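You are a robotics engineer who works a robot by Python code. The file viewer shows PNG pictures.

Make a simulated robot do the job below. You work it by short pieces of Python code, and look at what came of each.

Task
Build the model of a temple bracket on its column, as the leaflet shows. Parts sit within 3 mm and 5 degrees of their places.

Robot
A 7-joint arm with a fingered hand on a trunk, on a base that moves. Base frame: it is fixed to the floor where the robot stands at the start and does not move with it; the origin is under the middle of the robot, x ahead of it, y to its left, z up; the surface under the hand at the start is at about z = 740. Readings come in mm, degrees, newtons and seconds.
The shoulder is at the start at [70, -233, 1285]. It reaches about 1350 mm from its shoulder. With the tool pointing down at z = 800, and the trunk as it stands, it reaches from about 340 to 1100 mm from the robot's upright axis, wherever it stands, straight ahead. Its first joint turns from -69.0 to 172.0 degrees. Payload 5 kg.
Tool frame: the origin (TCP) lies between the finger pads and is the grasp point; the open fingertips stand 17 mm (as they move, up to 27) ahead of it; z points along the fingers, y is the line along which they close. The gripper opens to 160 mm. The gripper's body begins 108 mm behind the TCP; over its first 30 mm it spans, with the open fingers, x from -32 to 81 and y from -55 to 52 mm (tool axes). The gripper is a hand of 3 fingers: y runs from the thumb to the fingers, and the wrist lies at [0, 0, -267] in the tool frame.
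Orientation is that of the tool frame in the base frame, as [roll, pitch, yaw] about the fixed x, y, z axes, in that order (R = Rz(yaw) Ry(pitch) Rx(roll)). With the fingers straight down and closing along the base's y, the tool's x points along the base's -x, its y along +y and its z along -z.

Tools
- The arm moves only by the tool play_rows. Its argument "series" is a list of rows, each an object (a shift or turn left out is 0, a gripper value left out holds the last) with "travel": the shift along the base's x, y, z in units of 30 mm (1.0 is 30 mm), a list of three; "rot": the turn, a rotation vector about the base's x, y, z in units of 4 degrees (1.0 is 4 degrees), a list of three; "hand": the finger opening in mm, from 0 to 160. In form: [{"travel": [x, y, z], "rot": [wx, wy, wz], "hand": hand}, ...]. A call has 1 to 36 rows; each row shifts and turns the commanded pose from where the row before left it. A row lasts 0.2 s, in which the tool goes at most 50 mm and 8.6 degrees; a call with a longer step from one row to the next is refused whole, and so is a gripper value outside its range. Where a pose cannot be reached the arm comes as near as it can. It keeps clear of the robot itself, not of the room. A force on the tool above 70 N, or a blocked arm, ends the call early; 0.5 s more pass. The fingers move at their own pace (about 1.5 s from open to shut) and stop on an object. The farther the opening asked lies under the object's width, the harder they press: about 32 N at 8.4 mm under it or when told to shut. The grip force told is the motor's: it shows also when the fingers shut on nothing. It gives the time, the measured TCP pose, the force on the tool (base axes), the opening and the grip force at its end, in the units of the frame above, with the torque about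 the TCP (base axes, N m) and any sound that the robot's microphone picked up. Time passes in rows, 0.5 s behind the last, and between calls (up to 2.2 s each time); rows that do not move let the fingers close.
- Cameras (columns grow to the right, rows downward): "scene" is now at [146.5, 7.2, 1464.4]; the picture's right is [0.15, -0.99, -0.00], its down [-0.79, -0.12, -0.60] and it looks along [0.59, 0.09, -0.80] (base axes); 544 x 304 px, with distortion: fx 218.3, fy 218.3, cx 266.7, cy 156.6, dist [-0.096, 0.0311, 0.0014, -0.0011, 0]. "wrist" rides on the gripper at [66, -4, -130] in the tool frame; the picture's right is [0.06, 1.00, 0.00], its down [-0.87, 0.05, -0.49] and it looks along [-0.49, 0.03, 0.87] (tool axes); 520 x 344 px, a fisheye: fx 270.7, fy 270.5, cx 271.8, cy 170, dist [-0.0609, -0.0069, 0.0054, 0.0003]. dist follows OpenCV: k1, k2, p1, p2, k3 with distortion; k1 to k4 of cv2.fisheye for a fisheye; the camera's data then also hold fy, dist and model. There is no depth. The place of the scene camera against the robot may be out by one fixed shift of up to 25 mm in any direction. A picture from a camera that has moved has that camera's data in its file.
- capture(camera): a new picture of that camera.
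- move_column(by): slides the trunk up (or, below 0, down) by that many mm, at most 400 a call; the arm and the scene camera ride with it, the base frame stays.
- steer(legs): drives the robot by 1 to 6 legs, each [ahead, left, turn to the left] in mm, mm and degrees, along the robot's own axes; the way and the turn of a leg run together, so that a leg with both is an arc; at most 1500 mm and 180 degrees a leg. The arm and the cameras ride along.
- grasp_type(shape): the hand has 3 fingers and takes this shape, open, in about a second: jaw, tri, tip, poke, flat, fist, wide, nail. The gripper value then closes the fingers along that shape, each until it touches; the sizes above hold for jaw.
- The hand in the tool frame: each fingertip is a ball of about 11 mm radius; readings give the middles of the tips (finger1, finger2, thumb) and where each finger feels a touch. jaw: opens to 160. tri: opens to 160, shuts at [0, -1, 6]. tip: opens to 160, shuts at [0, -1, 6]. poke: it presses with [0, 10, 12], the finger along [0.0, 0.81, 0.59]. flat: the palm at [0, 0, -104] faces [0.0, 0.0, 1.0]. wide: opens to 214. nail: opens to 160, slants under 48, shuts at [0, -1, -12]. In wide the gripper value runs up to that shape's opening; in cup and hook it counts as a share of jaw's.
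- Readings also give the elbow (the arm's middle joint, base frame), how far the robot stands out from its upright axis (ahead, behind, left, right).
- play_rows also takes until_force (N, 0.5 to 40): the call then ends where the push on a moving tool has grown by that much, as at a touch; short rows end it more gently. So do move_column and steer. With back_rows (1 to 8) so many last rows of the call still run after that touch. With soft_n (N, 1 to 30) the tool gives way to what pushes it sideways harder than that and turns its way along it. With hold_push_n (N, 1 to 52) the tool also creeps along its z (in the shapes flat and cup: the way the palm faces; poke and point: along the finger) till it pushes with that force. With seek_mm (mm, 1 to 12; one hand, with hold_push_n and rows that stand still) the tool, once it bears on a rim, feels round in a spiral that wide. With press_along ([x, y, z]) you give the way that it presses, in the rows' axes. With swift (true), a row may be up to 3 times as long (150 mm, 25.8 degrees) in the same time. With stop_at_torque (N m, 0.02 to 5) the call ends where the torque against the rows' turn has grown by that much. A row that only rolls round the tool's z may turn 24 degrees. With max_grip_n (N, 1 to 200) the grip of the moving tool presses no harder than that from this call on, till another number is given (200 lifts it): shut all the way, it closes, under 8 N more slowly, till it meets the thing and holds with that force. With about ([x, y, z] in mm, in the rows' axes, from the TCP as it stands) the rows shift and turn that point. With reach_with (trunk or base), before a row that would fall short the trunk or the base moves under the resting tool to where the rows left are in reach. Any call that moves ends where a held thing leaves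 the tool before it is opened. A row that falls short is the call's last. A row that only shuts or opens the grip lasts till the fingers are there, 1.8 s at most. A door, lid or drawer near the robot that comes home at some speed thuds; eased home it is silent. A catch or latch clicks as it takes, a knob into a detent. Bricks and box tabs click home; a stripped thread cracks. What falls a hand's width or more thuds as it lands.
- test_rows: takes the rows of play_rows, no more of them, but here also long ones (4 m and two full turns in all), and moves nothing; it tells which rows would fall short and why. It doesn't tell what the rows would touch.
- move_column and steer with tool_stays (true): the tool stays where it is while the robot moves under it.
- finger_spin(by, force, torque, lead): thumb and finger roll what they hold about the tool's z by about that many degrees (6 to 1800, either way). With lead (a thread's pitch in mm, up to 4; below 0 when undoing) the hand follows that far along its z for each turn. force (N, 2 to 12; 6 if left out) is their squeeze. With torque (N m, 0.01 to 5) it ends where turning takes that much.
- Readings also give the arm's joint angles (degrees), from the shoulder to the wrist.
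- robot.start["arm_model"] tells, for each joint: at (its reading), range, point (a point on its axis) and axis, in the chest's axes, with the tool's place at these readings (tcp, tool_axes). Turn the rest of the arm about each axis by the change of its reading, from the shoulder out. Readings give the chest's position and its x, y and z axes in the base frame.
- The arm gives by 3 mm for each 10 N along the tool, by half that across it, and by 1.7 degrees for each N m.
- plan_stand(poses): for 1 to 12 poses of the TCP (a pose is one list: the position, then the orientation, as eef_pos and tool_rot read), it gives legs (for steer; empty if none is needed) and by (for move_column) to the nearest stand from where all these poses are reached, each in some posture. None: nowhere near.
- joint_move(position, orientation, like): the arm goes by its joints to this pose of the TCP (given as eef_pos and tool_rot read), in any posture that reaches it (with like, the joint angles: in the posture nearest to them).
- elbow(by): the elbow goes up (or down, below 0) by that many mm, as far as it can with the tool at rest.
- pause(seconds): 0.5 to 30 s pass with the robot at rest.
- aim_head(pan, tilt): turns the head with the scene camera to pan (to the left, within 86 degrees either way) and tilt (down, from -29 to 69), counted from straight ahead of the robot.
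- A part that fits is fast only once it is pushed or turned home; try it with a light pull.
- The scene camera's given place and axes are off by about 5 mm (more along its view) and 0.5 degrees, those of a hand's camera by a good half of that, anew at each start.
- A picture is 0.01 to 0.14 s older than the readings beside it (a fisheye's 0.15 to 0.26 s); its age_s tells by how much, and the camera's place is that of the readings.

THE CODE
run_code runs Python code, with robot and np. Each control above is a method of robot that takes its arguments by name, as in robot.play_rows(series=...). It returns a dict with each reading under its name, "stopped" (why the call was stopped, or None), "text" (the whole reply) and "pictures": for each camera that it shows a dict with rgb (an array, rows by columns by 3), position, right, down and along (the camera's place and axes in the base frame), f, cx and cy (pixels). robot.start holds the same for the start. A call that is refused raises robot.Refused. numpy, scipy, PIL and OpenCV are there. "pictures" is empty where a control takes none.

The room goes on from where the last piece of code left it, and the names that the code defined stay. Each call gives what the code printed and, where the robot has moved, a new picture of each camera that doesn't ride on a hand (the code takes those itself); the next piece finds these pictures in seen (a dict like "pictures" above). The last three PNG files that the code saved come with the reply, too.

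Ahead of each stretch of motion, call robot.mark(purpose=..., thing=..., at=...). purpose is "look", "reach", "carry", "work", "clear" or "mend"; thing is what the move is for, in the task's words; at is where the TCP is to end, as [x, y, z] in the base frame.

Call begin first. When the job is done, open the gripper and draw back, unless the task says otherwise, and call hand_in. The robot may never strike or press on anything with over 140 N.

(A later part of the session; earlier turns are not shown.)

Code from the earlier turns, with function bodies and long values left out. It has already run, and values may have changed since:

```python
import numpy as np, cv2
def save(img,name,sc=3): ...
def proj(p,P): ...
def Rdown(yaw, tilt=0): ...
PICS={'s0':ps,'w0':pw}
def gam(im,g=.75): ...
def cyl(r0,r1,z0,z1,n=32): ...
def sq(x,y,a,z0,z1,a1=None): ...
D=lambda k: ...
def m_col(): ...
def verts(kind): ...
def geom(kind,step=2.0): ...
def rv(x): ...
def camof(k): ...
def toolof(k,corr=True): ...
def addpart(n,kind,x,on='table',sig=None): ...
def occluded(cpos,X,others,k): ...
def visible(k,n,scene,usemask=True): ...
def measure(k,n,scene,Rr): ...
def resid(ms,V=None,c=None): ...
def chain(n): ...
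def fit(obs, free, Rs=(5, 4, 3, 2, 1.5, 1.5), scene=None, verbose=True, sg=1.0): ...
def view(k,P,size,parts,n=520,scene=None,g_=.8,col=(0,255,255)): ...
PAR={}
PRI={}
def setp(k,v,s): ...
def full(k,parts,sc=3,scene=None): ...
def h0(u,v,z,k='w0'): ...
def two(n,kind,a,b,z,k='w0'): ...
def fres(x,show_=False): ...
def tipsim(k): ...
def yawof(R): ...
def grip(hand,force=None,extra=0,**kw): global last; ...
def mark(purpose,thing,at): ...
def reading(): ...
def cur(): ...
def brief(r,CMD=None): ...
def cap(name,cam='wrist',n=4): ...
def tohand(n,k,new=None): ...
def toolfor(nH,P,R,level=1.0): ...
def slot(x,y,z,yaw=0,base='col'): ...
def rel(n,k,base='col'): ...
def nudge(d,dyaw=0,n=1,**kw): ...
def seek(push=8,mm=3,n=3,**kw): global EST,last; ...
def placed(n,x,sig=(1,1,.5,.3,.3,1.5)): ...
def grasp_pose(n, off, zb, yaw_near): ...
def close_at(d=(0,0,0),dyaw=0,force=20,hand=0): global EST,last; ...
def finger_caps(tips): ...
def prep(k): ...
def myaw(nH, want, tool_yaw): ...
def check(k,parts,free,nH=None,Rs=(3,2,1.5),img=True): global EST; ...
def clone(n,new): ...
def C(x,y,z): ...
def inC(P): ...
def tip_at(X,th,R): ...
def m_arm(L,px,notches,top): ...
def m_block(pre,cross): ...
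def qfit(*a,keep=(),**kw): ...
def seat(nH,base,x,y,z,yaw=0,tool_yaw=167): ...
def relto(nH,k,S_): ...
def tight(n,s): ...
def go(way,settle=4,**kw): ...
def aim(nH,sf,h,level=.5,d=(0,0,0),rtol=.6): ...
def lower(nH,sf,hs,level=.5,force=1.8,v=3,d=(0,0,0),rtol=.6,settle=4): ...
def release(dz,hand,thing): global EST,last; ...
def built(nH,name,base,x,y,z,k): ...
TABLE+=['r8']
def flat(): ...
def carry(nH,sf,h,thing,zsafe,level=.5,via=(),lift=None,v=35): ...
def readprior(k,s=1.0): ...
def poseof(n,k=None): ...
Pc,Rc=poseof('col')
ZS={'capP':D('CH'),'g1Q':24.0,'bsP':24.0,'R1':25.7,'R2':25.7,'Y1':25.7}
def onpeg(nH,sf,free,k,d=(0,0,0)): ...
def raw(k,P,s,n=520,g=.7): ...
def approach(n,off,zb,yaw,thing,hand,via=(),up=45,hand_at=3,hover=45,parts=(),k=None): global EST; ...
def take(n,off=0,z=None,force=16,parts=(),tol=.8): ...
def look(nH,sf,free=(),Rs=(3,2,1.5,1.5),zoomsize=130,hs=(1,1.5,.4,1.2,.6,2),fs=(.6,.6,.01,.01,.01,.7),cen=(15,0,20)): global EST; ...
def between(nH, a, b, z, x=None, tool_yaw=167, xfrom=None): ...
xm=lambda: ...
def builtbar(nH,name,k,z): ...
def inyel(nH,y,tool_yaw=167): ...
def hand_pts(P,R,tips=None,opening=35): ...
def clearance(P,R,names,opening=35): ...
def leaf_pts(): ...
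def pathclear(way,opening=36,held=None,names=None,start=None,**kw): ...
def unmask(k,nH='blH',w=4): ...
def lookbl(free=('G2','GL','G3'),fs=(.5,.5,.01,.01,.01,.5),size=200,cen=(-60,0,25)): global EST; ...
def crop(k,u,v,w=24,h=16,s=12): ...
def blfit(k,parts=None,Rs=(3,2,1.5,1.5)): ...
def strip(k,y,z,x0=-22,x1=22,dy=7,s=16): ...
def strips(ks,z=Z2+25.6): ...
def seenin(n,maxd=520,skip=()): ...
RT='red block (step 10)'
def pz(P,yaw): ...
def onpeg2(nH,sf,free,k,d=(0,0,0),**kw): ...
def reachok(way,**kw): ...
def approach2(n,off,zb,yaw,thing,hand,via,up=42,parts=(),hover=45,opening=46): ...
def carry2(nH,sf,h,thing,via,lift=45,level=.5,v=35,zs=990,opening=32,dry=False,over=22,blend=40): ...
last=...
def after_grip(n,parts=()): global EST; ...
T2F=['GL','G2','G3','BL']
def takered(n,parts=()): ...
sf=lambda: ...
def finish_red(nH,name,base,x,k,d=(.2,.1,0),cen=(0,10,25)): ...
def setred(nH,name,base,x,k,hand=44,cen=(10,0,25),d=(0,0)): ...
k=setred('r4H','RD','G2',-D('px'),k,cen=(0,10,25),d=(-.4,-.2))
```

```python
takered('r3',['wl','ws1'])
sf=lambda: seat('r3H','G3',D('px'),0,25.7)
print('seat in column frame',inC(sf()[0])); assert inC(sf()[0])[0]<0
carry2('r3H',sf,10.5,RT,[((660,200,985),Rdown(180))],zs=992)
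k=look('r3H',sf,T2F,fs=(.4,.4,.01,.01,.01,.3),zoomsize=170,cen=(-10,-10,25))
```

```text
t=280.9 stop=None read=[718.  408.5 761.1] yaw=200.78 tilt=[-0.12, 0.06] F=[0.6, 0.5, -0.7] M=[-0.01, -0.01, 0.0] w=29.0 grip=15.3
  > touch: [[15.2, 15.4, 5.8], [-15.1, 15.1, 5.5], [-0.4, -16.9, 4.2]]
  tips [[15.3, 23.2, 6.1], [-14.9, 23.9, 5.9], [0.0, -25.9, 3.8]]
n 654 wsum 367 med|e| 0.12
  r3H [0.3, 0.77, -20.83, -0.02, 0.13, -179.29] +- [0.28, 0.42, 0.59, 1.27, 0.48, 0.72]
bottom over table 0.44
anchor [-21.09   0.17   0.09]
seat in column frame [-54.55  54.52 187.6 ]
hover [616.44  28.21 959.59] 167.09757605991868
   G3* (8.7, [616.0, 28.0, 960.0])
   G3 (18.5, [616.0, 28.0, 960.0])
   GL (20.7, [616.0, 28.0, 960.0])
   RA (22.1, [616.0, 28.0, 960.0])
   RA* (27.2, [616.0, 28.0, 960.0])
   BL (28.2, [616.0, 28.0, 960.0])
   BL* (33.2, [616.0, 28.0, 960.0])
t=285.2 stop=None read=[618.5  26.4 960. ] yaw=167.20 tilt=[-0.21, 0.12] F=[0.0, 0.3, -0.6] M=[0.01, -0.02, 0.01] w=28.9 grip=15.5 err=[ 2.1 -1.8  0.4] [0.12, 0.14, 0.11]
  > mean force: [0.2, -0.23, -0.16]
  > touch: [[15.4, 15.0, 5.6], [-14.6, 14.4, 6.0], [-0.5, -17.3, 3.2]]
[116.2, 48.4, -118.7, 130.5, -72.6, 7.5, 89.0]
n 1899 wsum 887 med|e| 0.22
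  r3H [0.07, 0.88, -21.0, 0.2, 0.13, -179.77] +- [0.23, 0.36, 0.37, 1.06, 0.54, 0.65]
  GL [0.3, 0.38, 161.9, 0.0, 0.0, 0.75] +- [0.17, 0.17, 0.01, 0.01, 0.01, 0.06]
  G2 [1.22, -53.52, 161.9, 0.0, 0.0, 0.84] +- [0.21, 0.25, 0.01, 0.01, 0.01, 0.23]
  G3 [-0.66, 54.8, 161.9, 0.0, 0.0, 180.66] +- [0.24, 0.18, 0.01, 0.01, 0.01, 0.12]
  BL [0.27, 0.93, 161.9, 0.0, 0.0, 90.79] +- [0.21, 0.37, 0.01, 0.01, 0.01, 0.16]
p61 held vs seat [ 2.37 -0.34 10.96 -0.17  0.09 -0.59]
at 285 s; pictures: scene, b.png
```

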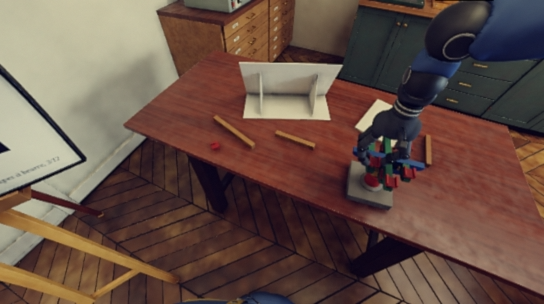

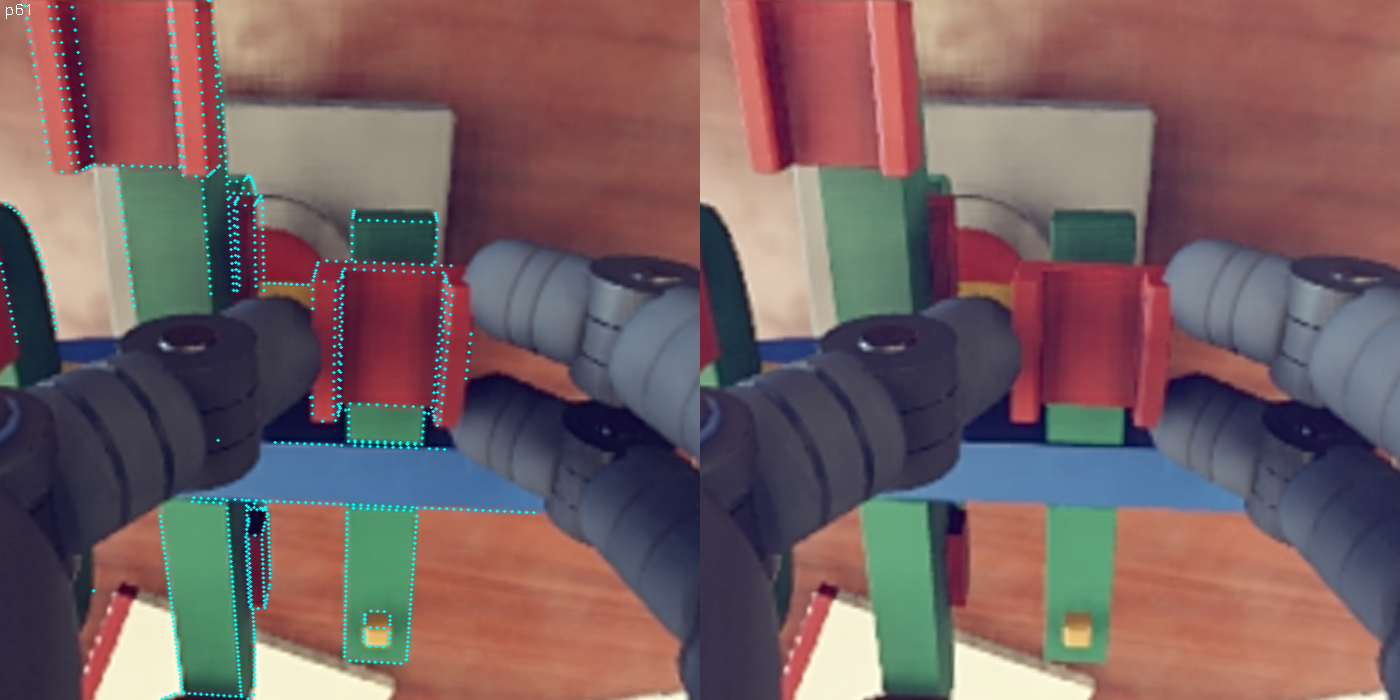

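```python
def finish_red(nH,name,base,x,k,d=(.2,.1,0),cen=(0,10,25)):
    k=onpeg2(nH,sf,T2F,k,d=d,zoomsize=150,cen=cen); tilt=PAR[base][4]*np.sign(inC(sf()[0])[0]); flat(); e=relto(nH,k,sf())
    ok=(not last['stopped']) and last['mean force'][2]<.55 and e[2]<5.3 and tilt<.5
    if not ok: print('CHECK',e,last['mean force'],tilt); return k
    return setred(nH,name,base,x,k,cen=cen)
def setred(nH,name,base,x,k,hand=44,cen=(10,0,25),d=(0,0)):
    flat(); e=relto(nH,k,sf()); P,R=cur()
    r=go([(P+Rc@[d[0],d[1],-(e[2]-.8)],R)],v=1.6,blend=.1,ease=False,settle=2,until_force=1.7)
    k=look(nH,sf,T2F,fs=(.3,.3,.4,.5,.6,.3),zoomsize=150,cen=cen); tilt=PAR[base][4]*np.sign(inC(sf()[0])[0]); flat(); e=relto(nH,k,sf())
    if e[2]>2.0 or tilt>.7: print('NOT SEATED',e,tilt); return k
    built(nH,name,base,x,0,25.7,k); ZS[name]=25.7
    release(0,hand,RT)
    kk=look(None,None,[name],fs=None,zoomsize=150,cen=cen); print(name,rel(name,None)); flat(); return kk
k=finish_red('r3H','RE','G3',D('px'),k,d=(.4,.25,0),cen=(0,-10,25))
```

```text
t=286.6 stop=None read=[616.3  29.2 957.1] yaw=167.72 tilt=[-0.17, 0.19] F=[-1.1, 0.1, -1.1] M=[-0.01, -0.04, 0.01] w=28.9 grip=16.2 err=[-0.2  0.9 -0.7] [0.14, 0.0, 0.04]
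  > mean force: [0.32, -0.24, -0.1]
  > touch: [[15.3, 15.1, 5.9], [-14.4, 14.8, 6.1], [0.0, -16.2, 4.4]]
n 1960 wsum 939 med|e| 0.24
  r3H [0.05, 0.87, -20.99, 0.22, 0.16, -179.8] +- [0.23, 0.36, 0.37, 1.07, 0.54, 0.66]
  GL [0.37, 0.31, 161.9, 0.0, 0.0, 0.75] +- [0.14, 0.15, 0.01, 0.01, 0.01, 0.06]
  G2 [1.29, -53.56, 161.9, 0.0, 0.0, 0.87] +- [0.18, 0.22, 0.01, 0.01, 0.01, 0.22]
  G3 [-0.6, 54.62, 161.9, 0.0, 0.0, 180.73] +- [0.21, 0.16, 0.01, 0.01, 0.01, 0.13]
  BL [0.25, 0.9, 161.9, 0.0, 0.0, 90.8] +- [0.18, 0.26, 0.01, 0.01, 0.01, 0.13]
p62 held vs seat [ 0.25  1.4   7.72 -0.12  0.08 -0.14]
t=288.2 stop=None read=[617.   28.1 951.7] yaw=167.67 tilt=[-0.18, 0.2] F=[0.6, 0.5, 0.1] M=[0.01, -0.01, -0.01] w=29.5 grip=16.0 err=[ 0.5  0.2 -1.3] [0.08, -0.02, 0.02]
  > mean force: [-0.02, 0.0, -0.2]
  > touch: [[15.3, 14.8, 6.5], [-15.2, 14.5, 4.8], [0.2, -17.3, 4.5]]
n 1932 wsum 970 med|e| 0.23
  r3H [0.04, 0.78, -21.03, 0.28, 0.19, -180.1] +- [0.23, 0.37, 0.37, 1.06, 0.53, 0.66]
  GL [0.37, 0.25, 161.8, 0.22, 0.04, 0.73] +- [0.17, 0.18, 0.28, 0.23, 0.15, 0.07]
  G2 [1.33, -53.63, 161.85, 0.24, -0.01, 0.9] +- [0.25, 0.25, 0.35, 0.31, 0.31, 0.24]
  G3 [-0.49, 54.55, 162.11, 0.1, 0.04, 180.53] +- [0.26, 0.21, 0.31, 0.42, 0.37, 0.13]
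  BL [0.27, 0.88, 161.95, -0.06, 0.04, 90.76] +- [0.25, 0.28, 0.3, 0.26, 0.45, 0.2]
p63 held vs seat [ 0.06  0.48  2.65 -0.16  0.06 -0.24]
t=289.2 stop=None read=[614.5  28.7 950.1] yaw=167.71 tilt=[-0.2, 0.21] F=[0.2, -0.3, 1.1] M=[-0.03, -0.02, 0.01] w=29.0 grip=15.9 err=[-1.8  0.5  0.1] [0.06, 0.01, 0.06]
  > mean force: [0.14, 0.0, 0.29]
  > touch: [[15.7, 15.2, 6.3], [-14.8, 15.0, 6.1], [0.2, -16.6, 3.8]]
n 1937 wsum 962 med|e| 0.24
  r3H [0.05, 0.96, -21.01, 0.14, 0.21, -179.84] +- [0.23, 0.37, 0.37, 1.07, 0.54, 0.65]
  GL [0.43, 0.24, 161.87, 0.16, 0.06, 0.75] +- [0.17, 0.18, 0.28, 0.23, 0.15, 0.08]
  G2 [1.38, -53.65, 161.81, 0.2, -0.04, 0.92] +- [0.25, 0.26, 0.35, 0.32, 0.31, 0.24]
  G3 [-0.51, 54.4, 161.94, 0.21, -0.1, 180.13] +- [0.26, 0.21, 0.31, 0.42, 0.38, 0.14]
  BL [0.26, 0.88, 161.87, -0.03, 0.07, 90.75] +- [0.24, 0.28, 0.3, 0.26, 0.44, 0.2]
p64 held vs seat [-0.14  0.62  1.26 -0.04  0.04  0.43]
t=290.4 stop=None read=[614.5  28.7 950.2] yaw=167.71 tilt=[-0.2, 0.21] F=[0.5, 1.0, 0.4] M=[0.0, -0.03, -0.01] w=43.1 grip=0.2
  > mean force: [0.11, -0.02, 0.18]
  tips [[14.4, 31.1, 6.6], [-15.6, 32.0, 6.7], [0.6, -32.7, 5.4]]
n 2008 wsum 1011 med|e| 0.25
  RE [54.21, -0.31, 25.47, 0.26, 0.28, 180.04] +- [0.41, 0.44, 0.71, 1.36, 0.98, 0.6]
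RE [-54.71  54.59 187.37  -0.26  -0.28   0.17]
at 290 s; pictures: scene, b.png
```

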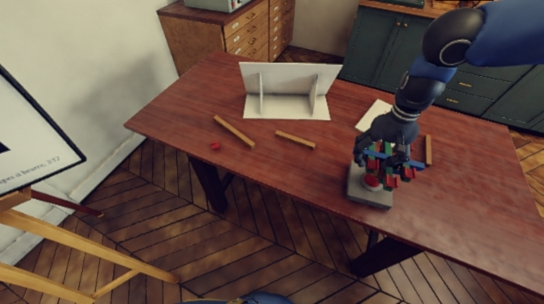

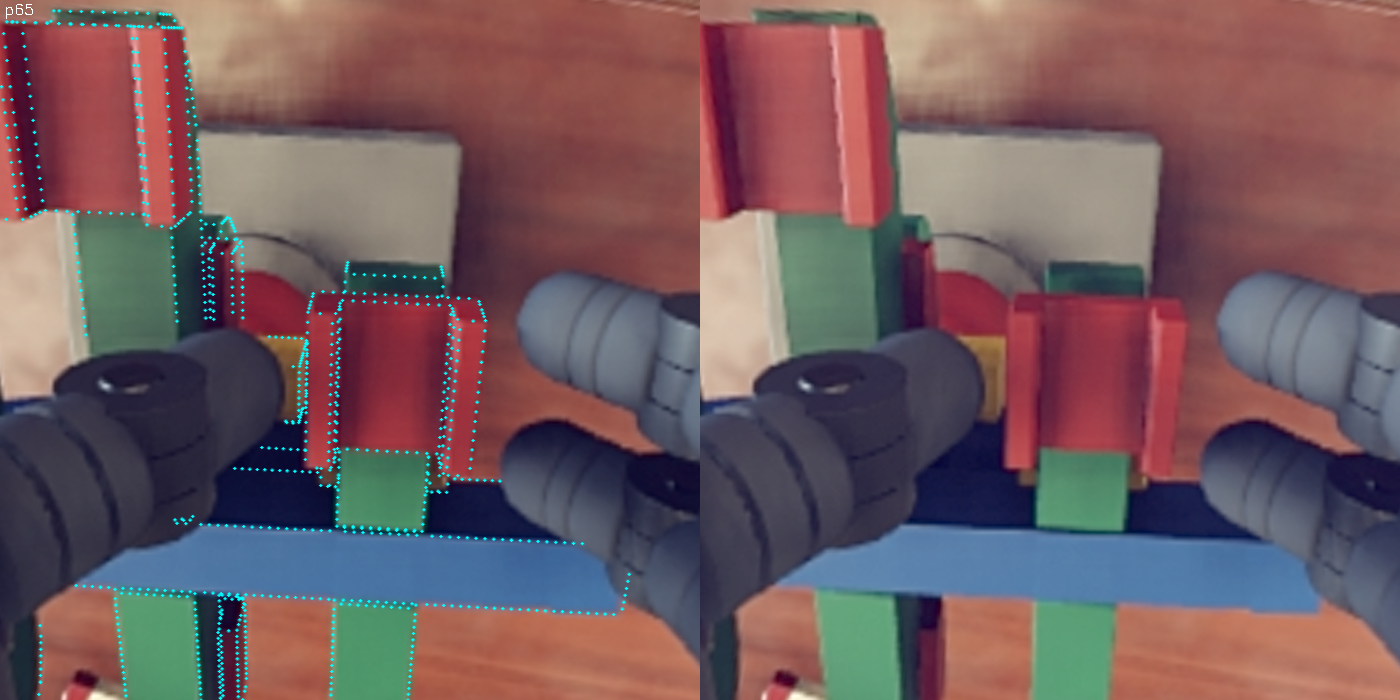

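```python
approach2('r5',0,15.7,167,RT,44,via=[((675,220,985),Rdown(152)),((782,562,865),Rdown(126))],parts=['ws1','wl'],opening=44,up=45)
```

```text
RE (4.4, [616.0, 29.0, 954.0])
   r5 (5.5, [789.0, 586.0, 766.0])
   GL (13.5, [616.0, 29.0, 954.0])
   G3 (18.7, [616.0, 29.0, 954.0])
   RA (19.6, [616.0, 29.0, 954.0])
   BL (25.4, [616.0, 29.0, 954.0])
   R2 (27.9, [616.0, 29.0, 954.0])
grasp [788.76 586.23 761.96] 124.78239061245611
t=295.7 stop=None read=[789.3 583.4 763. ] yaw=125.13 tilt=[-0.22, -0.05] F=[0.5, -0.2, 0.1] M=[0.01, 0.0, 0.01] w=43.5 grip=0.1 err=[ 0.6 -2.9  1. ] [-0.05, 0.23, 0.35]
  > mean force: [-0.01, 0.19, -0.1]
n 479 wsum 300 med|e| 0.16
  r5 [788.86, 587.13, 0.0, 0.0, 0.0, 124.53] +- [0.31, 0.65, 0.01, 0.01, 0.01, 0.53]
  pic_r5a [-0.07, 1.75, -0.27, 0.0, 0.0, 0.11] +- [0.43, 0.79, 0.48, 0.06, 0.07, 0.07]
in hand [  1.42  -0.22 -21.97  -0.23   0.08  -0.64]
[92.1, -13.6, -115.1, 70.3, -66.5, 10.3, 137.8]
at 296 s; pictures: scene, a.png
```

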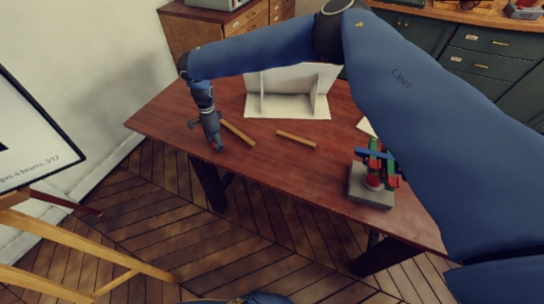

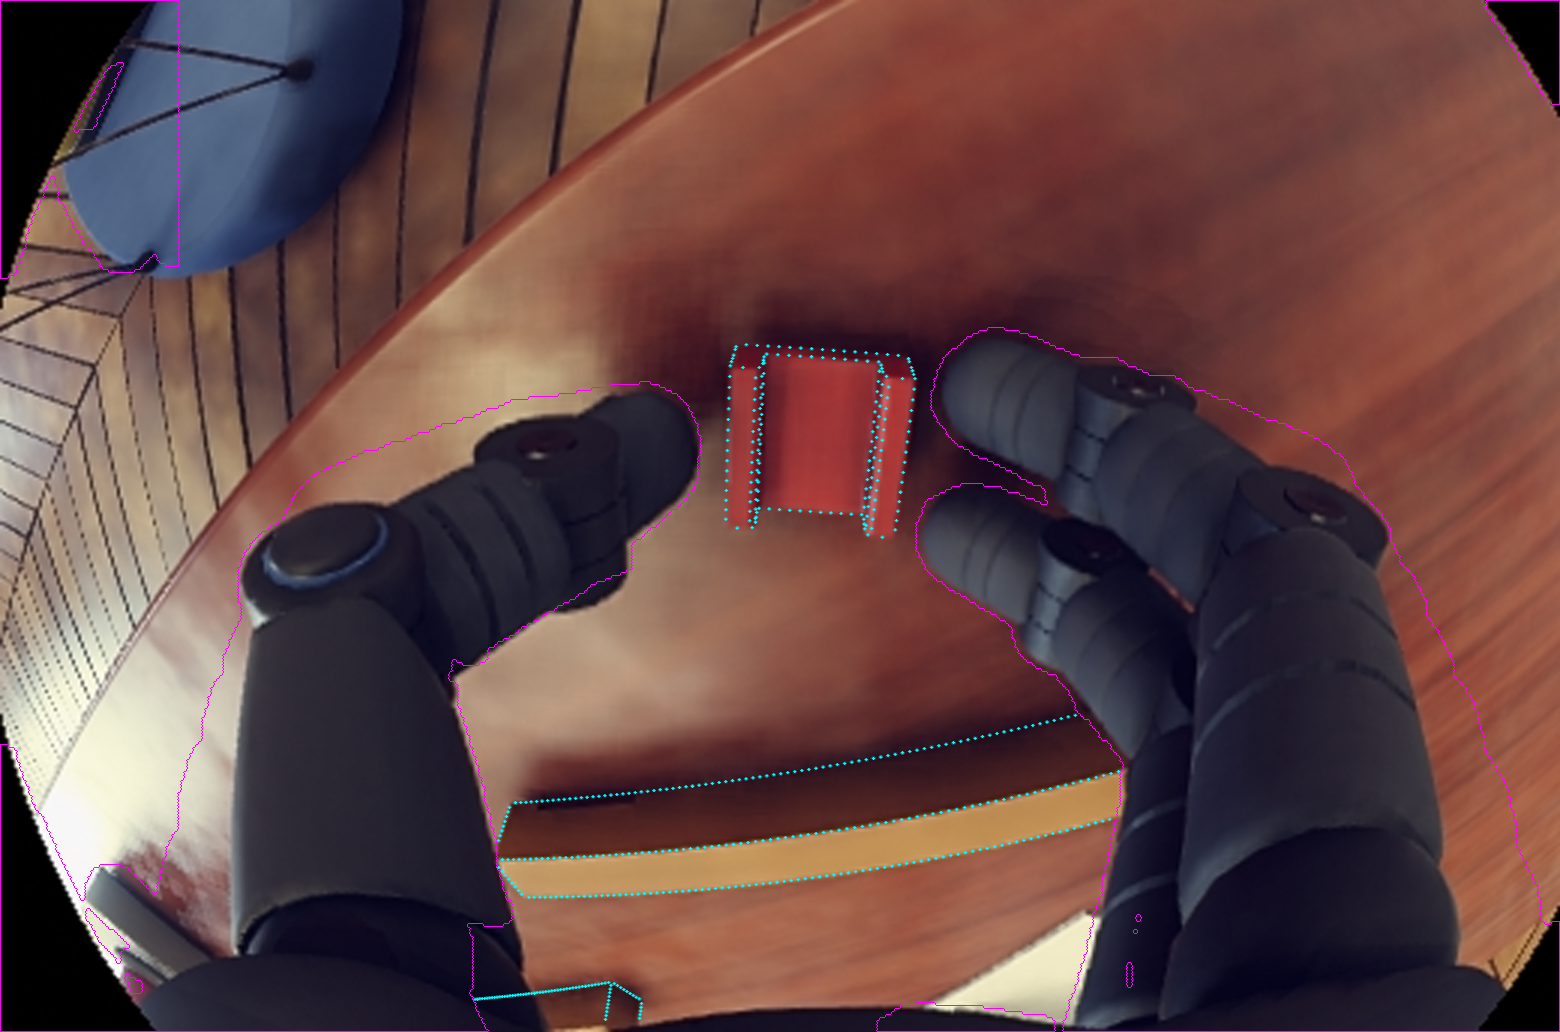

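```python
takered('r5',['wl','ws1'])
sf=lambda: seat('r5H','G3',-D('px'),0,25.7)
print('seat in column frame',inC(sf()[0])); assert inC(sf()[0])[0]>0
carry2('r5H',sf,10.5,RT,[((745,220,985),Rdown(152))],zs=992)
k=look('r5H',sf,T2F,fs=(.4,.4,.01,.01,.01,.3),zoomsize=170,cen=(15,-10,25))
```

```text
t=297.2 stop=None read=[787.7 586.  760.5] yaw=125.17 tilt=[-0.31, -0.12] F=[-1.2, 0.1, 0.0] M=[-0.01, -0.02, -0.02] w=29.0 grip=15.6
  > touch: [[15.1, 15.8, 6.2], [-14.6, 16.4, 5.8], [-0.7, -16.2, 3.2]]
  tips [[15.0, 24.3, 6.3], [-14.3, 24.0, 6.6], [0.1, -25.0, 3.6]]
n 434 wsum 260 med|e| 0.14
  r5H [0.27, -0.07, -20.71, -0.29, 0.05, 0.28] +- [0.28, 0.4, 0.54, 1.23, 0.46, 0.65]
bottom over table -0.1
anchor [-20.65  -0.25   0.07]
seat in column frame [ 53.54  54.52 187.6 ]
hover [721.65   3.61 959.47] 167.11398698367242
   G3* (8.7, [722.0, 4.0, 959.0])
   G3 (19.0, [722.0, 4.0, 959.0])
   GL (19.7, [722.0, 4.0, 959.0])
   RB (23.5, [722.0, 4.0, 959.0])
   RB* (27.6, [722.0, 4.0, 959.0])
   BL (29.0, [722.0, 4.0, 959.0])
   GL* (32.6, [722.0, 4.0, 959.0])
t=303.1 stop=None read=[719.8   4.1 958.6] yaw=166.81 tilt=[0.17, 0.05] F=[0.2, -0.4, 0.0] M=[0.0, 0.01, -0.01] w=27.5 grip=15.7 err=[-1.8  0.5 -0.8] [0.19, -0.22, -0.3]
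  > mean force: [0.02, -0.04, -0.14]
  > touch: [[14.9, 16.7, 5.9], [-15.6, 16.2, 6.5], [0.3, -16.2, 4.2]]
[117.2, 44.5, -123.3, 116.9, -69.5, 10.6, 79.2]
n 1924 wsum 1010 med|e| 0.21
  r5H [0.24, -0.28, -20.61, 0.03, 0.1, 0.21] +- [0.22, 0.35, 0.36, 1.03, 0.53, 0.57]
  GL [0.39, 0.46, 161.9, 0.0, 0.0, 0.71] +- [0.22, 0.13, 0.01, 0.01, 0.01, 0.09]
  G2 [1.35, -53.78, 161.9, 0.0, 0.0, 0.69] +- [0.17, 0.15, 0.01, 0.01, 0.01, 0.12]
  G3 [-0.55, 54.84, 161.9, 0.0, 0.0, 180.27] +- [0.21, 0.15, 0.01, 0.01, 0.01, 0.2]
  BL [0.41, 0.71, 161.9, 0.0, 0.0, 90.86] +- [0.14, 0.21, 0.01, 0.01, 0.01, 0.07]
p66 held vs seat [-1.55 -0.65  9.63 -0.04 -0.22 -0.57]
at 303 s; pictures: scene, b.png
```

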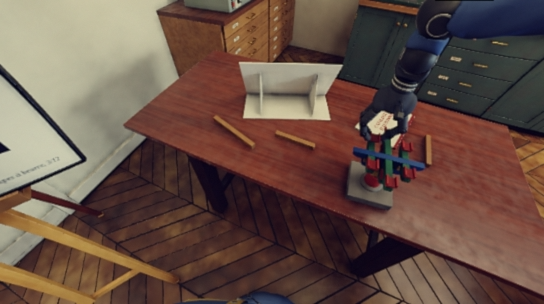

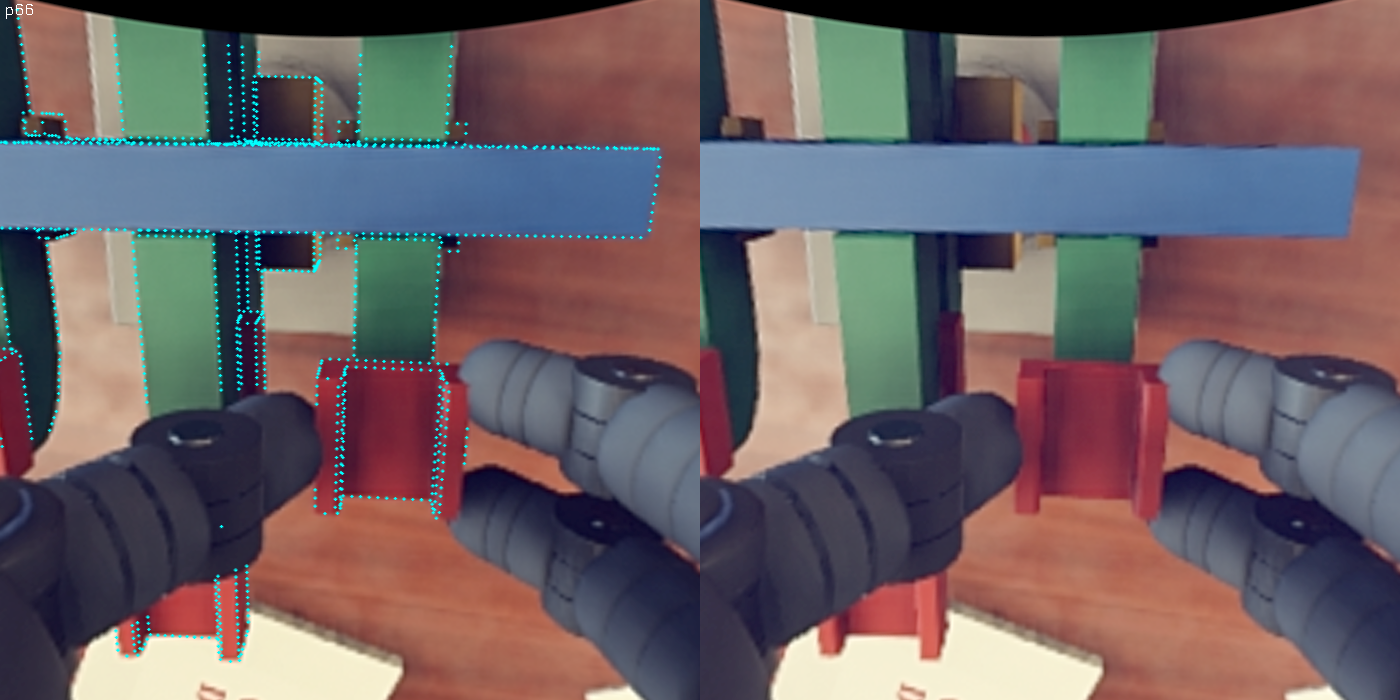

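```python
k=finish_red('r5H','RF','G3',-D('px'),k,d=(.4,-.1,0),cen=(10,-10,25))
```

```text
t=304.3 stop=None read=[721.7   3.6 957.8] yaw=167.31 tilt=[0.1, 0.08] F=[0.4, 0.1, -0.1] M=[0.0, -0.01, -0.02] w=27.5 grip=15.6 err=[-0.2 -0.1  0.4] [0.07, 0.04, -0.01]
  > mean force: [-0.1, -0.28, -0.28]
  > touch: [[15.1, 16.4, 5.8], [-14.9, 16.2, 5.9], [-0.1, -15.6, 4.2]]
n 1965 wsum 1085 med|e| 0.18
  r5H [0.24, -0.29, -20.62, 0.01, 0.09, 0.18] +- [0.22, 0.34, 0.36, 1.03, 0.53, 0.57]
  GL [0.43, 0.51, 161.9, 0.0, 0.0, 0.69] +- [0.18, 0.13, 0.01, 0.01, 0.01, 0.1]
  G2 [1.35, -53.74, 161.9, 0.0, 0.0, 0.66] +- [0.15, 0.14, 0.01, 0.01, 0.01, 0.13]
  G3 [-0.48, 54.85, 161.9, 0.0, 0.0, 180.38] +- [0.19, 0.14, 0.01, 0.01, 0.01, 0.2]
  BL [0.48, 0.65, 161.9, 0.0, 0.0, 90.91] +- [0.11, 0.19, 0.01, 0.01, 0.01, 0.06]
p67 held vs seat [-0.17  0.49  9.52  0.02 -0.18 -0.21]
t=305.9 stop=None read=[722.2   2.8 951.5] yaw=167.30 tilt=[0.11, 0.06] F=[0.5, 0.4, -1.1] M=[-0.01, 0.01, 0.04] w=27.2 grip=16.1 err=[ 0.1 -1.  -1.1] [0.01, -0.02, 0.05]
  > mean force: [0.19, 0.3, 0.05]
  > touch: [[15.0, 15.8, 6.3], [-14.9, 15.2, 5.8], [-0.2, -16.8, 5.2]]
n 1871 wsum 1021 med|e| 0.17
  r5H [0.25, -0.31, -20.61, -0.0, 0.1, 0.22] +- [0.23, 0.34, 0.36, 1.02, 0.52, 0.57]
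  GL [0.49, 0.6, 161.75, 0.12, 0.05, 0.68] +- [0.19, 0.19, 0.34, 0.35, 0.28, 0.13]
  G2 [1.37, -53.64, 161.77, 0.18, 0.01, 0.64] +- [0.18, 0.2, 0.29, 0.27, 0.31, 0.21]
  G3 [-0.44, 54.85, 161.92, 0.0, 0.11, 180.18] +- [0.23, 0.2, 0.39, 0.42, 0.5, 0.2]
  BL [0.56, 0.68, 161.8, 0.03, 0.02, 90.74] +- [0.17, 0.22, 0.31, 0.29, 0.38, 0.06]
p68 held vs seat [ 0.97 -0.11  3.78  0.01 -0.22  0.05]
t=306.9 stop=None read=[721.3   2.9 950.4] yaw=167.30 tilt=[0.13, 0.06] F=[0.8, 1.1, 0.5] M=[0.0, -0.02, 0.0] w=27.0 grip=16.1 err=[-1.4 -0.6  0.8] [0.03, -0.01, 0.03]
  > mean force: [0.03, 0.07, 0.07]
  > touch: [[14.6, 16.0, 5.9], [-15.1, 16.1, 5.4], [0.2, -16.5, 5.5]]
n 1768 wsum 991 med|e| 0.18
  r5H [0.29, -0.03, -20.67, -0.11, 0.08, -0.24] +- [0.22, 0.35, 0.36, 1.04, 0.53, 0.62]
  GL [0.49, 0.65, 161.73, 0.16, 0.08, 0.65] +- [0.17, 0.19, 0.33, 0.34, 0.25, 0.12]
  G2 [1.35, -53.58, 161.79, 0.17, -0.01, 0.62] +- [0.17, 0.2, 0.29, 0.27, 0.3, 0.21]
  G3 [-0.36, 54.85, 161.9, -0.0, 0.19, 179.96] +- [0.23, 0.2, 0.39, 0.42, 0.5, 0.19]
  BL [0.55, 0.74, 161.77, 0.06, 0.01, 90.7] +- [0.21, 0.22, 0.31, 0.3, 0.46, 0.06]
p69 held vs seat [ 0.64 -0.42  1.3   0.13 -0.24 -0.2 ]
t=308.1 stop=None read=[722.    2.3 949.3] yaw=167.30 tilt=[0.11, 0.05] F=[1.0, -0.3, -0.1] M=[0.0, -0.02, 0.03] w=42.3 grip=0.0
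  > mean force: [-0.2, -0.01, 0.15]
  tips [[15.5, 32.3, 6.0], [-14.9, 32.8, 7.0], [-0.5, -33.8, 4.7]]
n 1856 wsum 1075 med|e| 0.22
  RF [-54.5, 0.35, 25.88, -0.32, 0.2, 360.0] +- [0.37, 0.4, 0.61, 1.25, 0.93, 0.51]
RF [ 54.14  54.46 187.78   0.32  -0.2  179.96]
at 308 s; pictures: scene, b.png
```

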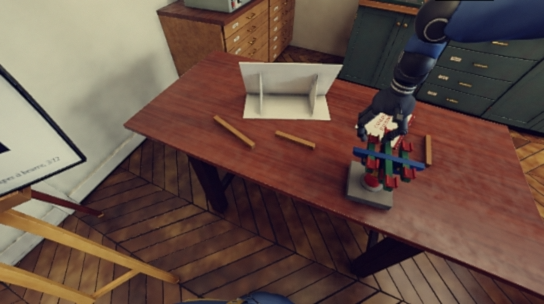

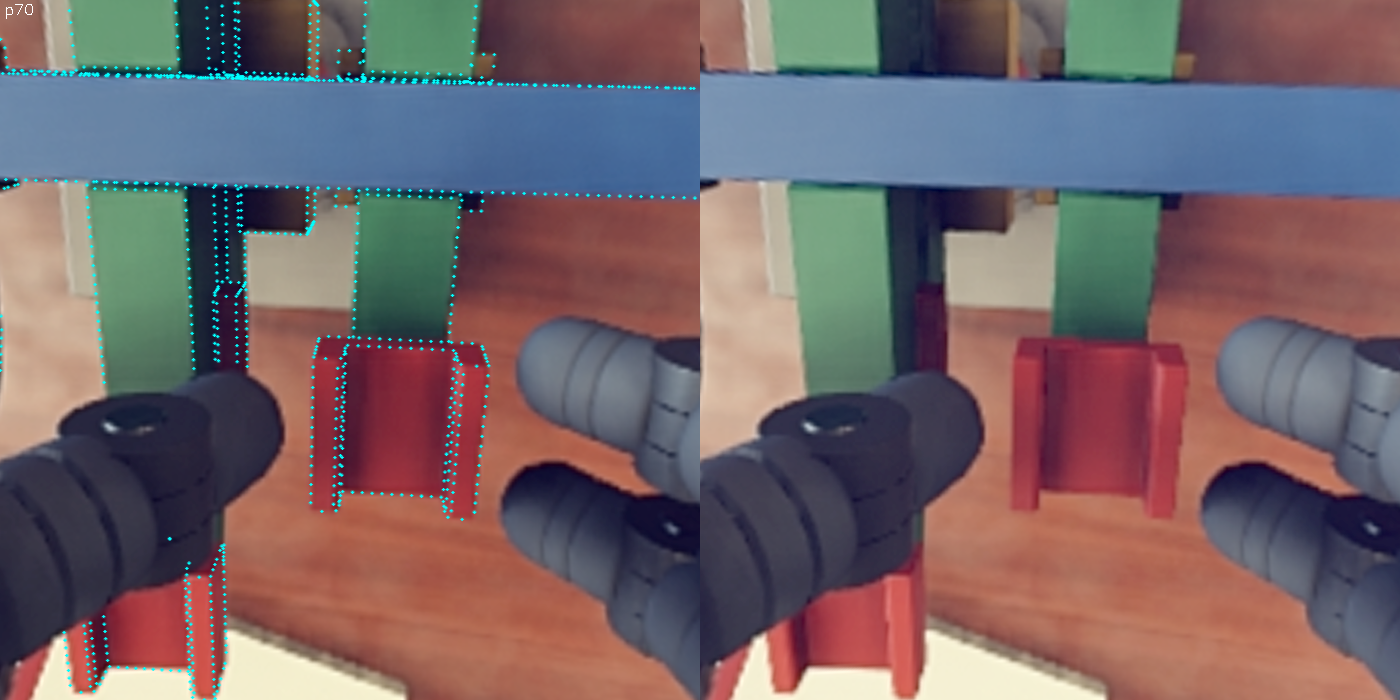

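```python
for n in ('wl','ws1'): tight(n,[2,2,.01,.01,.01,1])
for v in ('Lwl','Lws','wh','ww'): PRI[v]=(PAR[v].copy(),np.array([2.]))
ks=['r2a','r2b','r3a','r3b','r4a','r4b','r5a','r5b']
for kk in ks: PRI['pic_'+kk]=(PAR['pic_'+kk].copy(),np.array([.5,.5,.4,.06,.06,.06]))
qfit({kk:['wl','ws1'] for kk in ks},['wl','ws1','Lwl','Lws','wh','ww']+['pic_'+kk for kk in ks],Rs=(2,1.5,1.5),keep=['wl','ws1','Lwl','Lws','wh','ww'])
def side(k,n,L,s=6,z0=-6,z1=30,g=.45):
    P,R=poseof(n); c=camof(k); sg=np.sign((c['position']-P)@R[:,1])
    xs=np.arange(-L/2-4,L/2+4,1/s); zs=np.arange(z1,z0,-1/s); X,Z=np.meshgrid(xs,zs)
    pts=P+np.stack([X.ravel(),np.full(X.size,sg*D('ww')/2),Z.ravel()],1)@R.T
    uv=proj(c,pts).reshape(*X.shape,2).astype(np.float32)
    im=gam(cv2.remap(PICS[k]['rgb'],uv[...,0],uv[...,1],cv2.INTER_CUBIC),g).copy()
    for x in np.arange(-130,131,10):
        if abs(x)<L/2+4: cv2.line(im,(int((x+L/2+4)*s),im.shape[0]-(14 if x%50==0 else 6)),(int((x+L/2+4)*s),im.shape[0]),(255,255,0),1)
    return im
save(np.vstack([side(kk,'wl',262) for kk in ('r5a','r5b','r4a','r4b')]),'a.png',1)
save(np.vstack([side(kk,'ws1',180,8) for kk in ('r2a','r2b','r3a')]),'b.png',1)
```

```text
n 2608 wsum 1778 med|e| 0.11
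  wl [880.96, 526.94, 0.0, 0.0, 0.0, 52.75] +- [0.59, 0.75, 0.01, 0.01, 0.01, 0.06]
  ws1 [855.56, 250.23, 0.0, 0.0, 0.0, 69.59] +- [0.28, 0.34, 0.01, 0.01, 0.01, 0.08]
Lwl=261.73(1.79) Lws=179.21(0.39) wh=23.60(0.11) ww=20.02(0.08)
at 308 s; pictures: a.png, b.png
```

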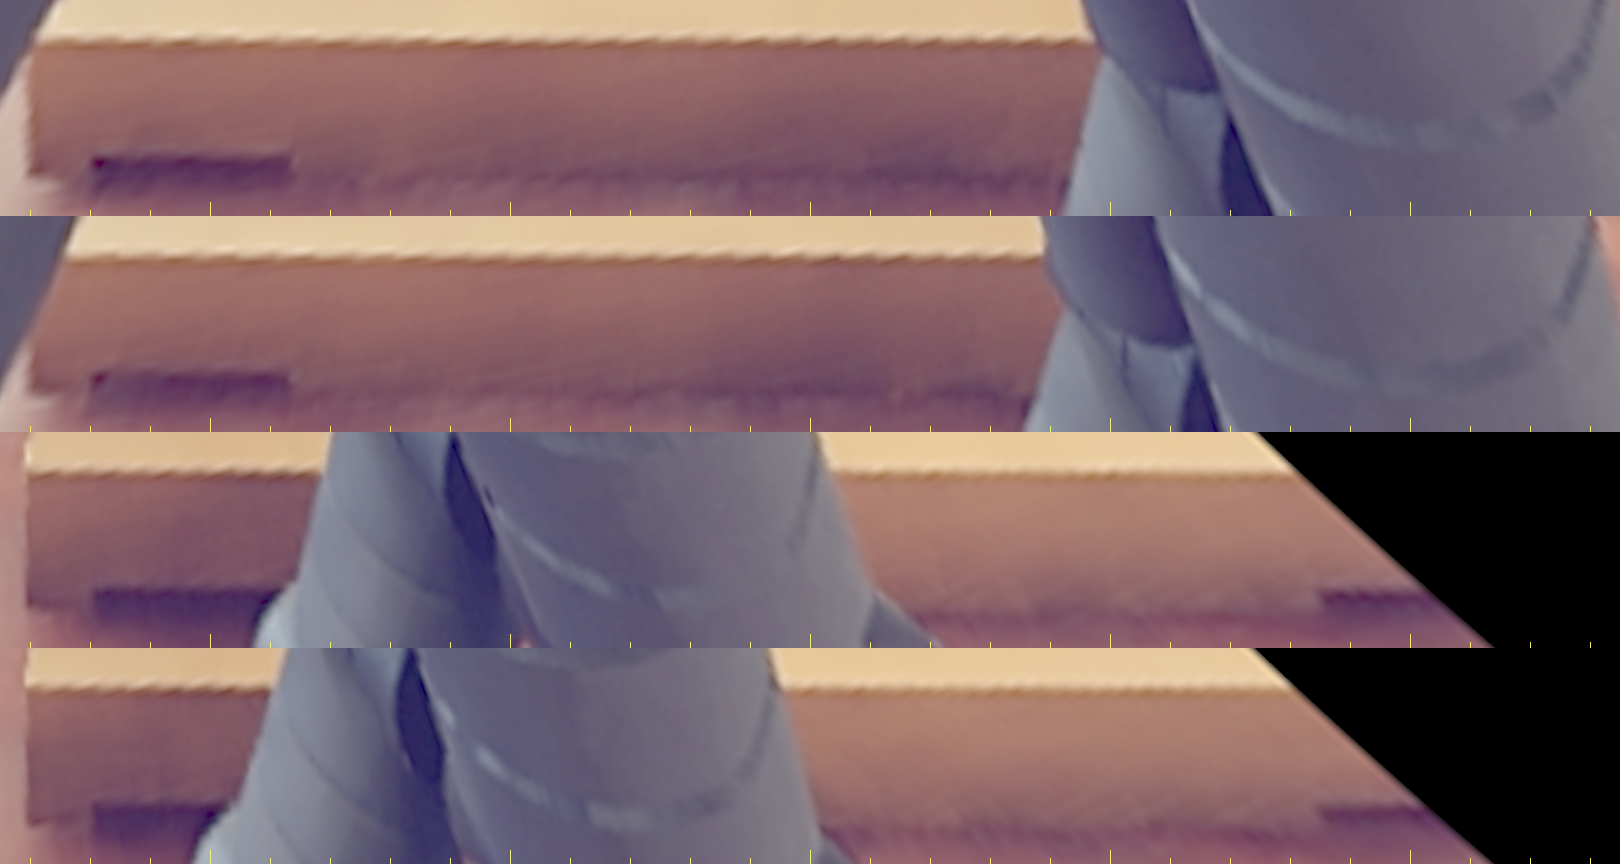

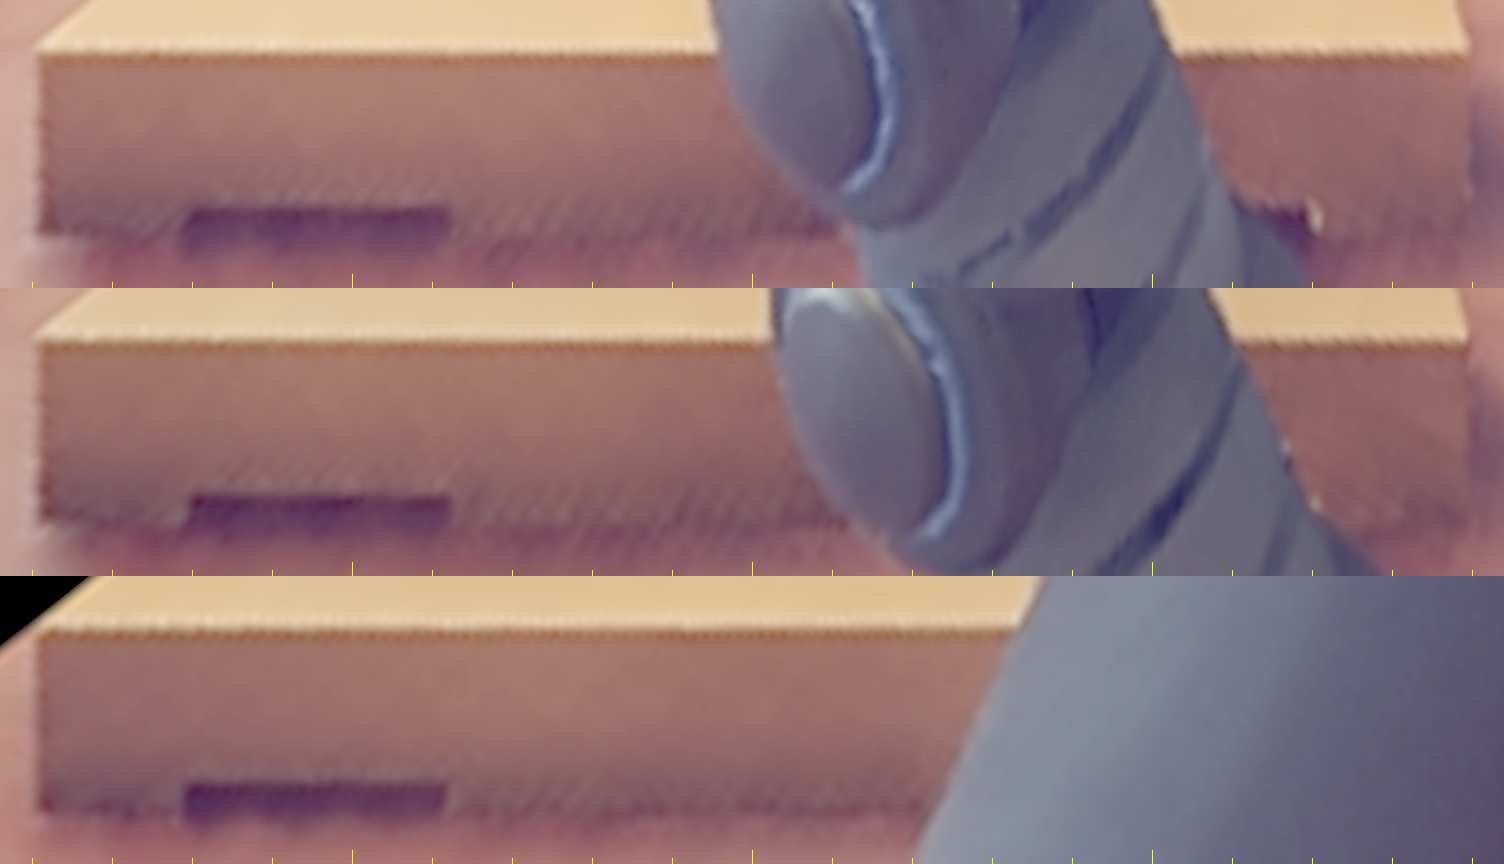

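```python
P0,R0=poseof('wl'); endw=P0+R0@[-130.3,0,0]
PAR['Lwl'][0]=259.3; PAR['Lws'][0]=178.9; PAR['wh'][0]=23.6
PAR['wl'][:2]=(endw+R0@[259.3/2,0,0])[:2]
print(geom('wl')['X'].max(0),geom('ws')['X'].max(0))
ZB=187.6+D('Rhf')-4.0; print('beam seat',ZB)
LW='long beam'
approach2('wl',-55,19.5,233,LW,34,via=[((770,230,985),Rdown(200)),((842,465,870),Rdown(231))],parts=['ws1'],opening=40,up=45)
```

```text
[129.65  10.01  23.6 ] [89.45 10.01 23.6 ]
beam seat 195.2397491591578
   RF (3.8, [722.0, 3.0, 954.0])
   wl (9.5, [847.0, 483.0, 770.0])
   GL (12.3, [722.0, 3.0, 954.0])
   G3 (18.3, [722.0, 3.0, 954.0])
   RB (21.2, [722.0, 3.0, 954.0])
   BL (25.8, [722.0, 3.0, 954.0])
   R1 (27.5, [722.0, 3.0, 954.0])
grasp [847.28 482.65 765.76] 232.74838314877735
t=313.0 stop=None read=[847.5 482.1 765.6] yaw=232.72 tilt=[-0.06, 0.09] F=[0.3, -0.5, -0.3] M=[0.01, 0.0, -0.01] w=32.7 grip=0.0 err=[ 0.2 -0.5 -0.2] [0.09, 0.06, -0.03]
  > mean force: [0.32, -0.18, 0.05]
n 305 wsum 260 med|e| 0.15
  wl [879.95, 525.77, 0.0, 0.0, 0.0, 52.75] +- [0.51, 0.44, 0.01, 0.01, 0.01, 0.09]
  pic_wla [-0.85, 0.04, -0.65, -0.05, 0.03, -0.02] +- [0.47, 0.53, 0.38, 0.07, 0.08, 0.08]
in hand [ -54.6    -0.11  -24.4     0.1    -0.   -179.96]
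[97.7, -7.8, -125.2, 74.3, -56.5, 16.5, 29.3]
at 313 s; pictures: scene, a.png
```

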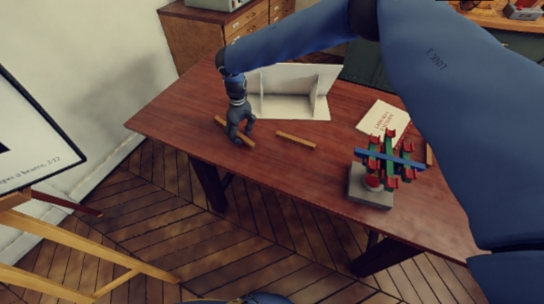

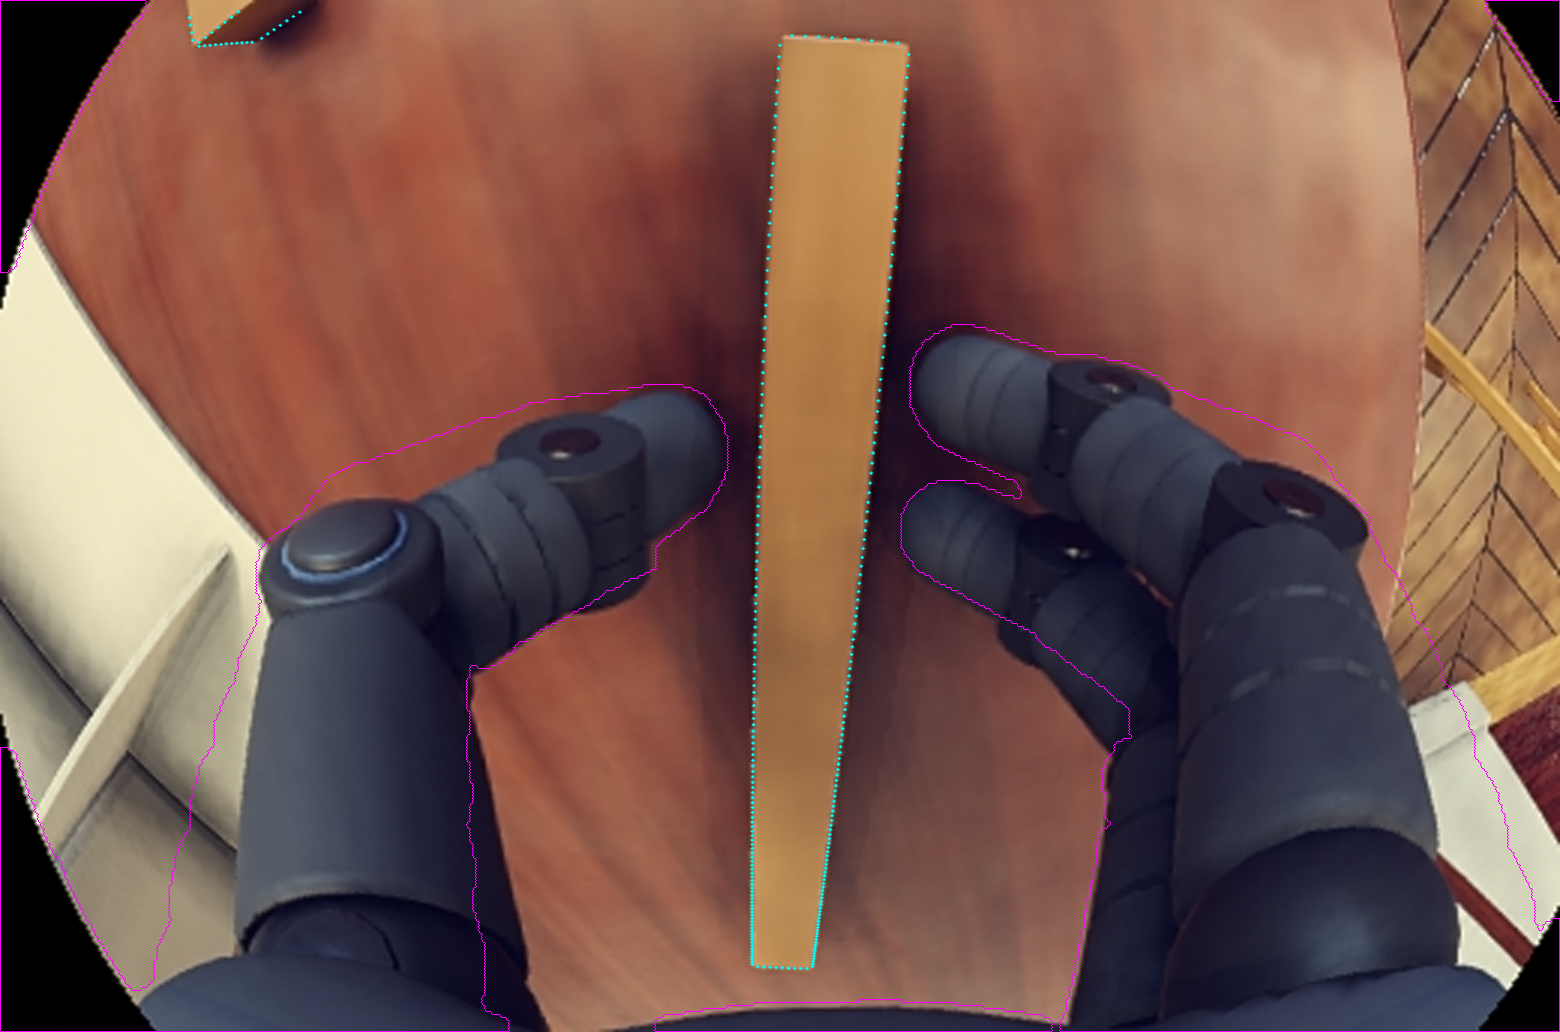

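```python
take('wl',off=-54.6,z=-24.4,force=25,parts=['ws1'],tol=1.0)
TABLE.remove('wl')
def beamseat(nH,a,b):
    P,R=between(nH,a,b,0); return np.r_[P[:2],D('tz')+ZB],R
sf=lambda: beamseat('wlH','RA','RB')
print(inC(sf()[0]),yawof(sf()[1]))
save(full('wlb',['wlH','ws1']),'a.png',1)
viaL=[((765,320,965),Rdown(214)),((640,70,1005),Rdown(174))]
_=carry2('wlH',sf,17,LW,viaL,zs=1000,level=1,opening=20,dry=True,lift=50)
```

```text
t=314.4 stop=None read=[846.9 481.4 765.1] yaw=232.78 tilt=[-0.1, 0.06] F=[0.6, 0.2, -0.2] M=[0.0, 0.0, 0.01] w=15.5 grip=25.4
  > mean force: [0.07, 0.03, 0.05]
  > touch: [[14.3, 9.5, 5.7], [-15.4, 11.2, 6.3], [0.5, -9.6, 4.1]]
  tips [[15.1, 16.9, 5.9], [-15.4, 18.2, 7.3], [0.3, -19.0, 4.1]]
n 274 wsum 228 med|e| 0.14
  wlH [-55.08, -0.38, -23.91, 0.08, 0.18, -179.46] +- [0.17, 0.55, 0.38, 1.36, 0.21, 0.04]
bottom over table 0.76
anchor [-24.37   0.1    0.  ]
[  0.97   0.85 195.24] 347.88660721859367
hover [604.51 -25.42 976.98] 167.34579517832785
   RA* (5.1, [605.0, -25.0, 977.0])
   RB* (5.1, [605.0, -25.0, 977.0])
   RD (18.1, [605.0, -25.0, 977.0])
   RA (19.1, [605.0, -25.0, 977.0])
   RE (19.1, [605.0, -25.0, 977.0])
   GL* (19.2, [605.0, -25.0, 977.0])
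   BL* (24.8, [605.0, -25.0, 977.0])
at 314 s; pictures: scene, a.png
```

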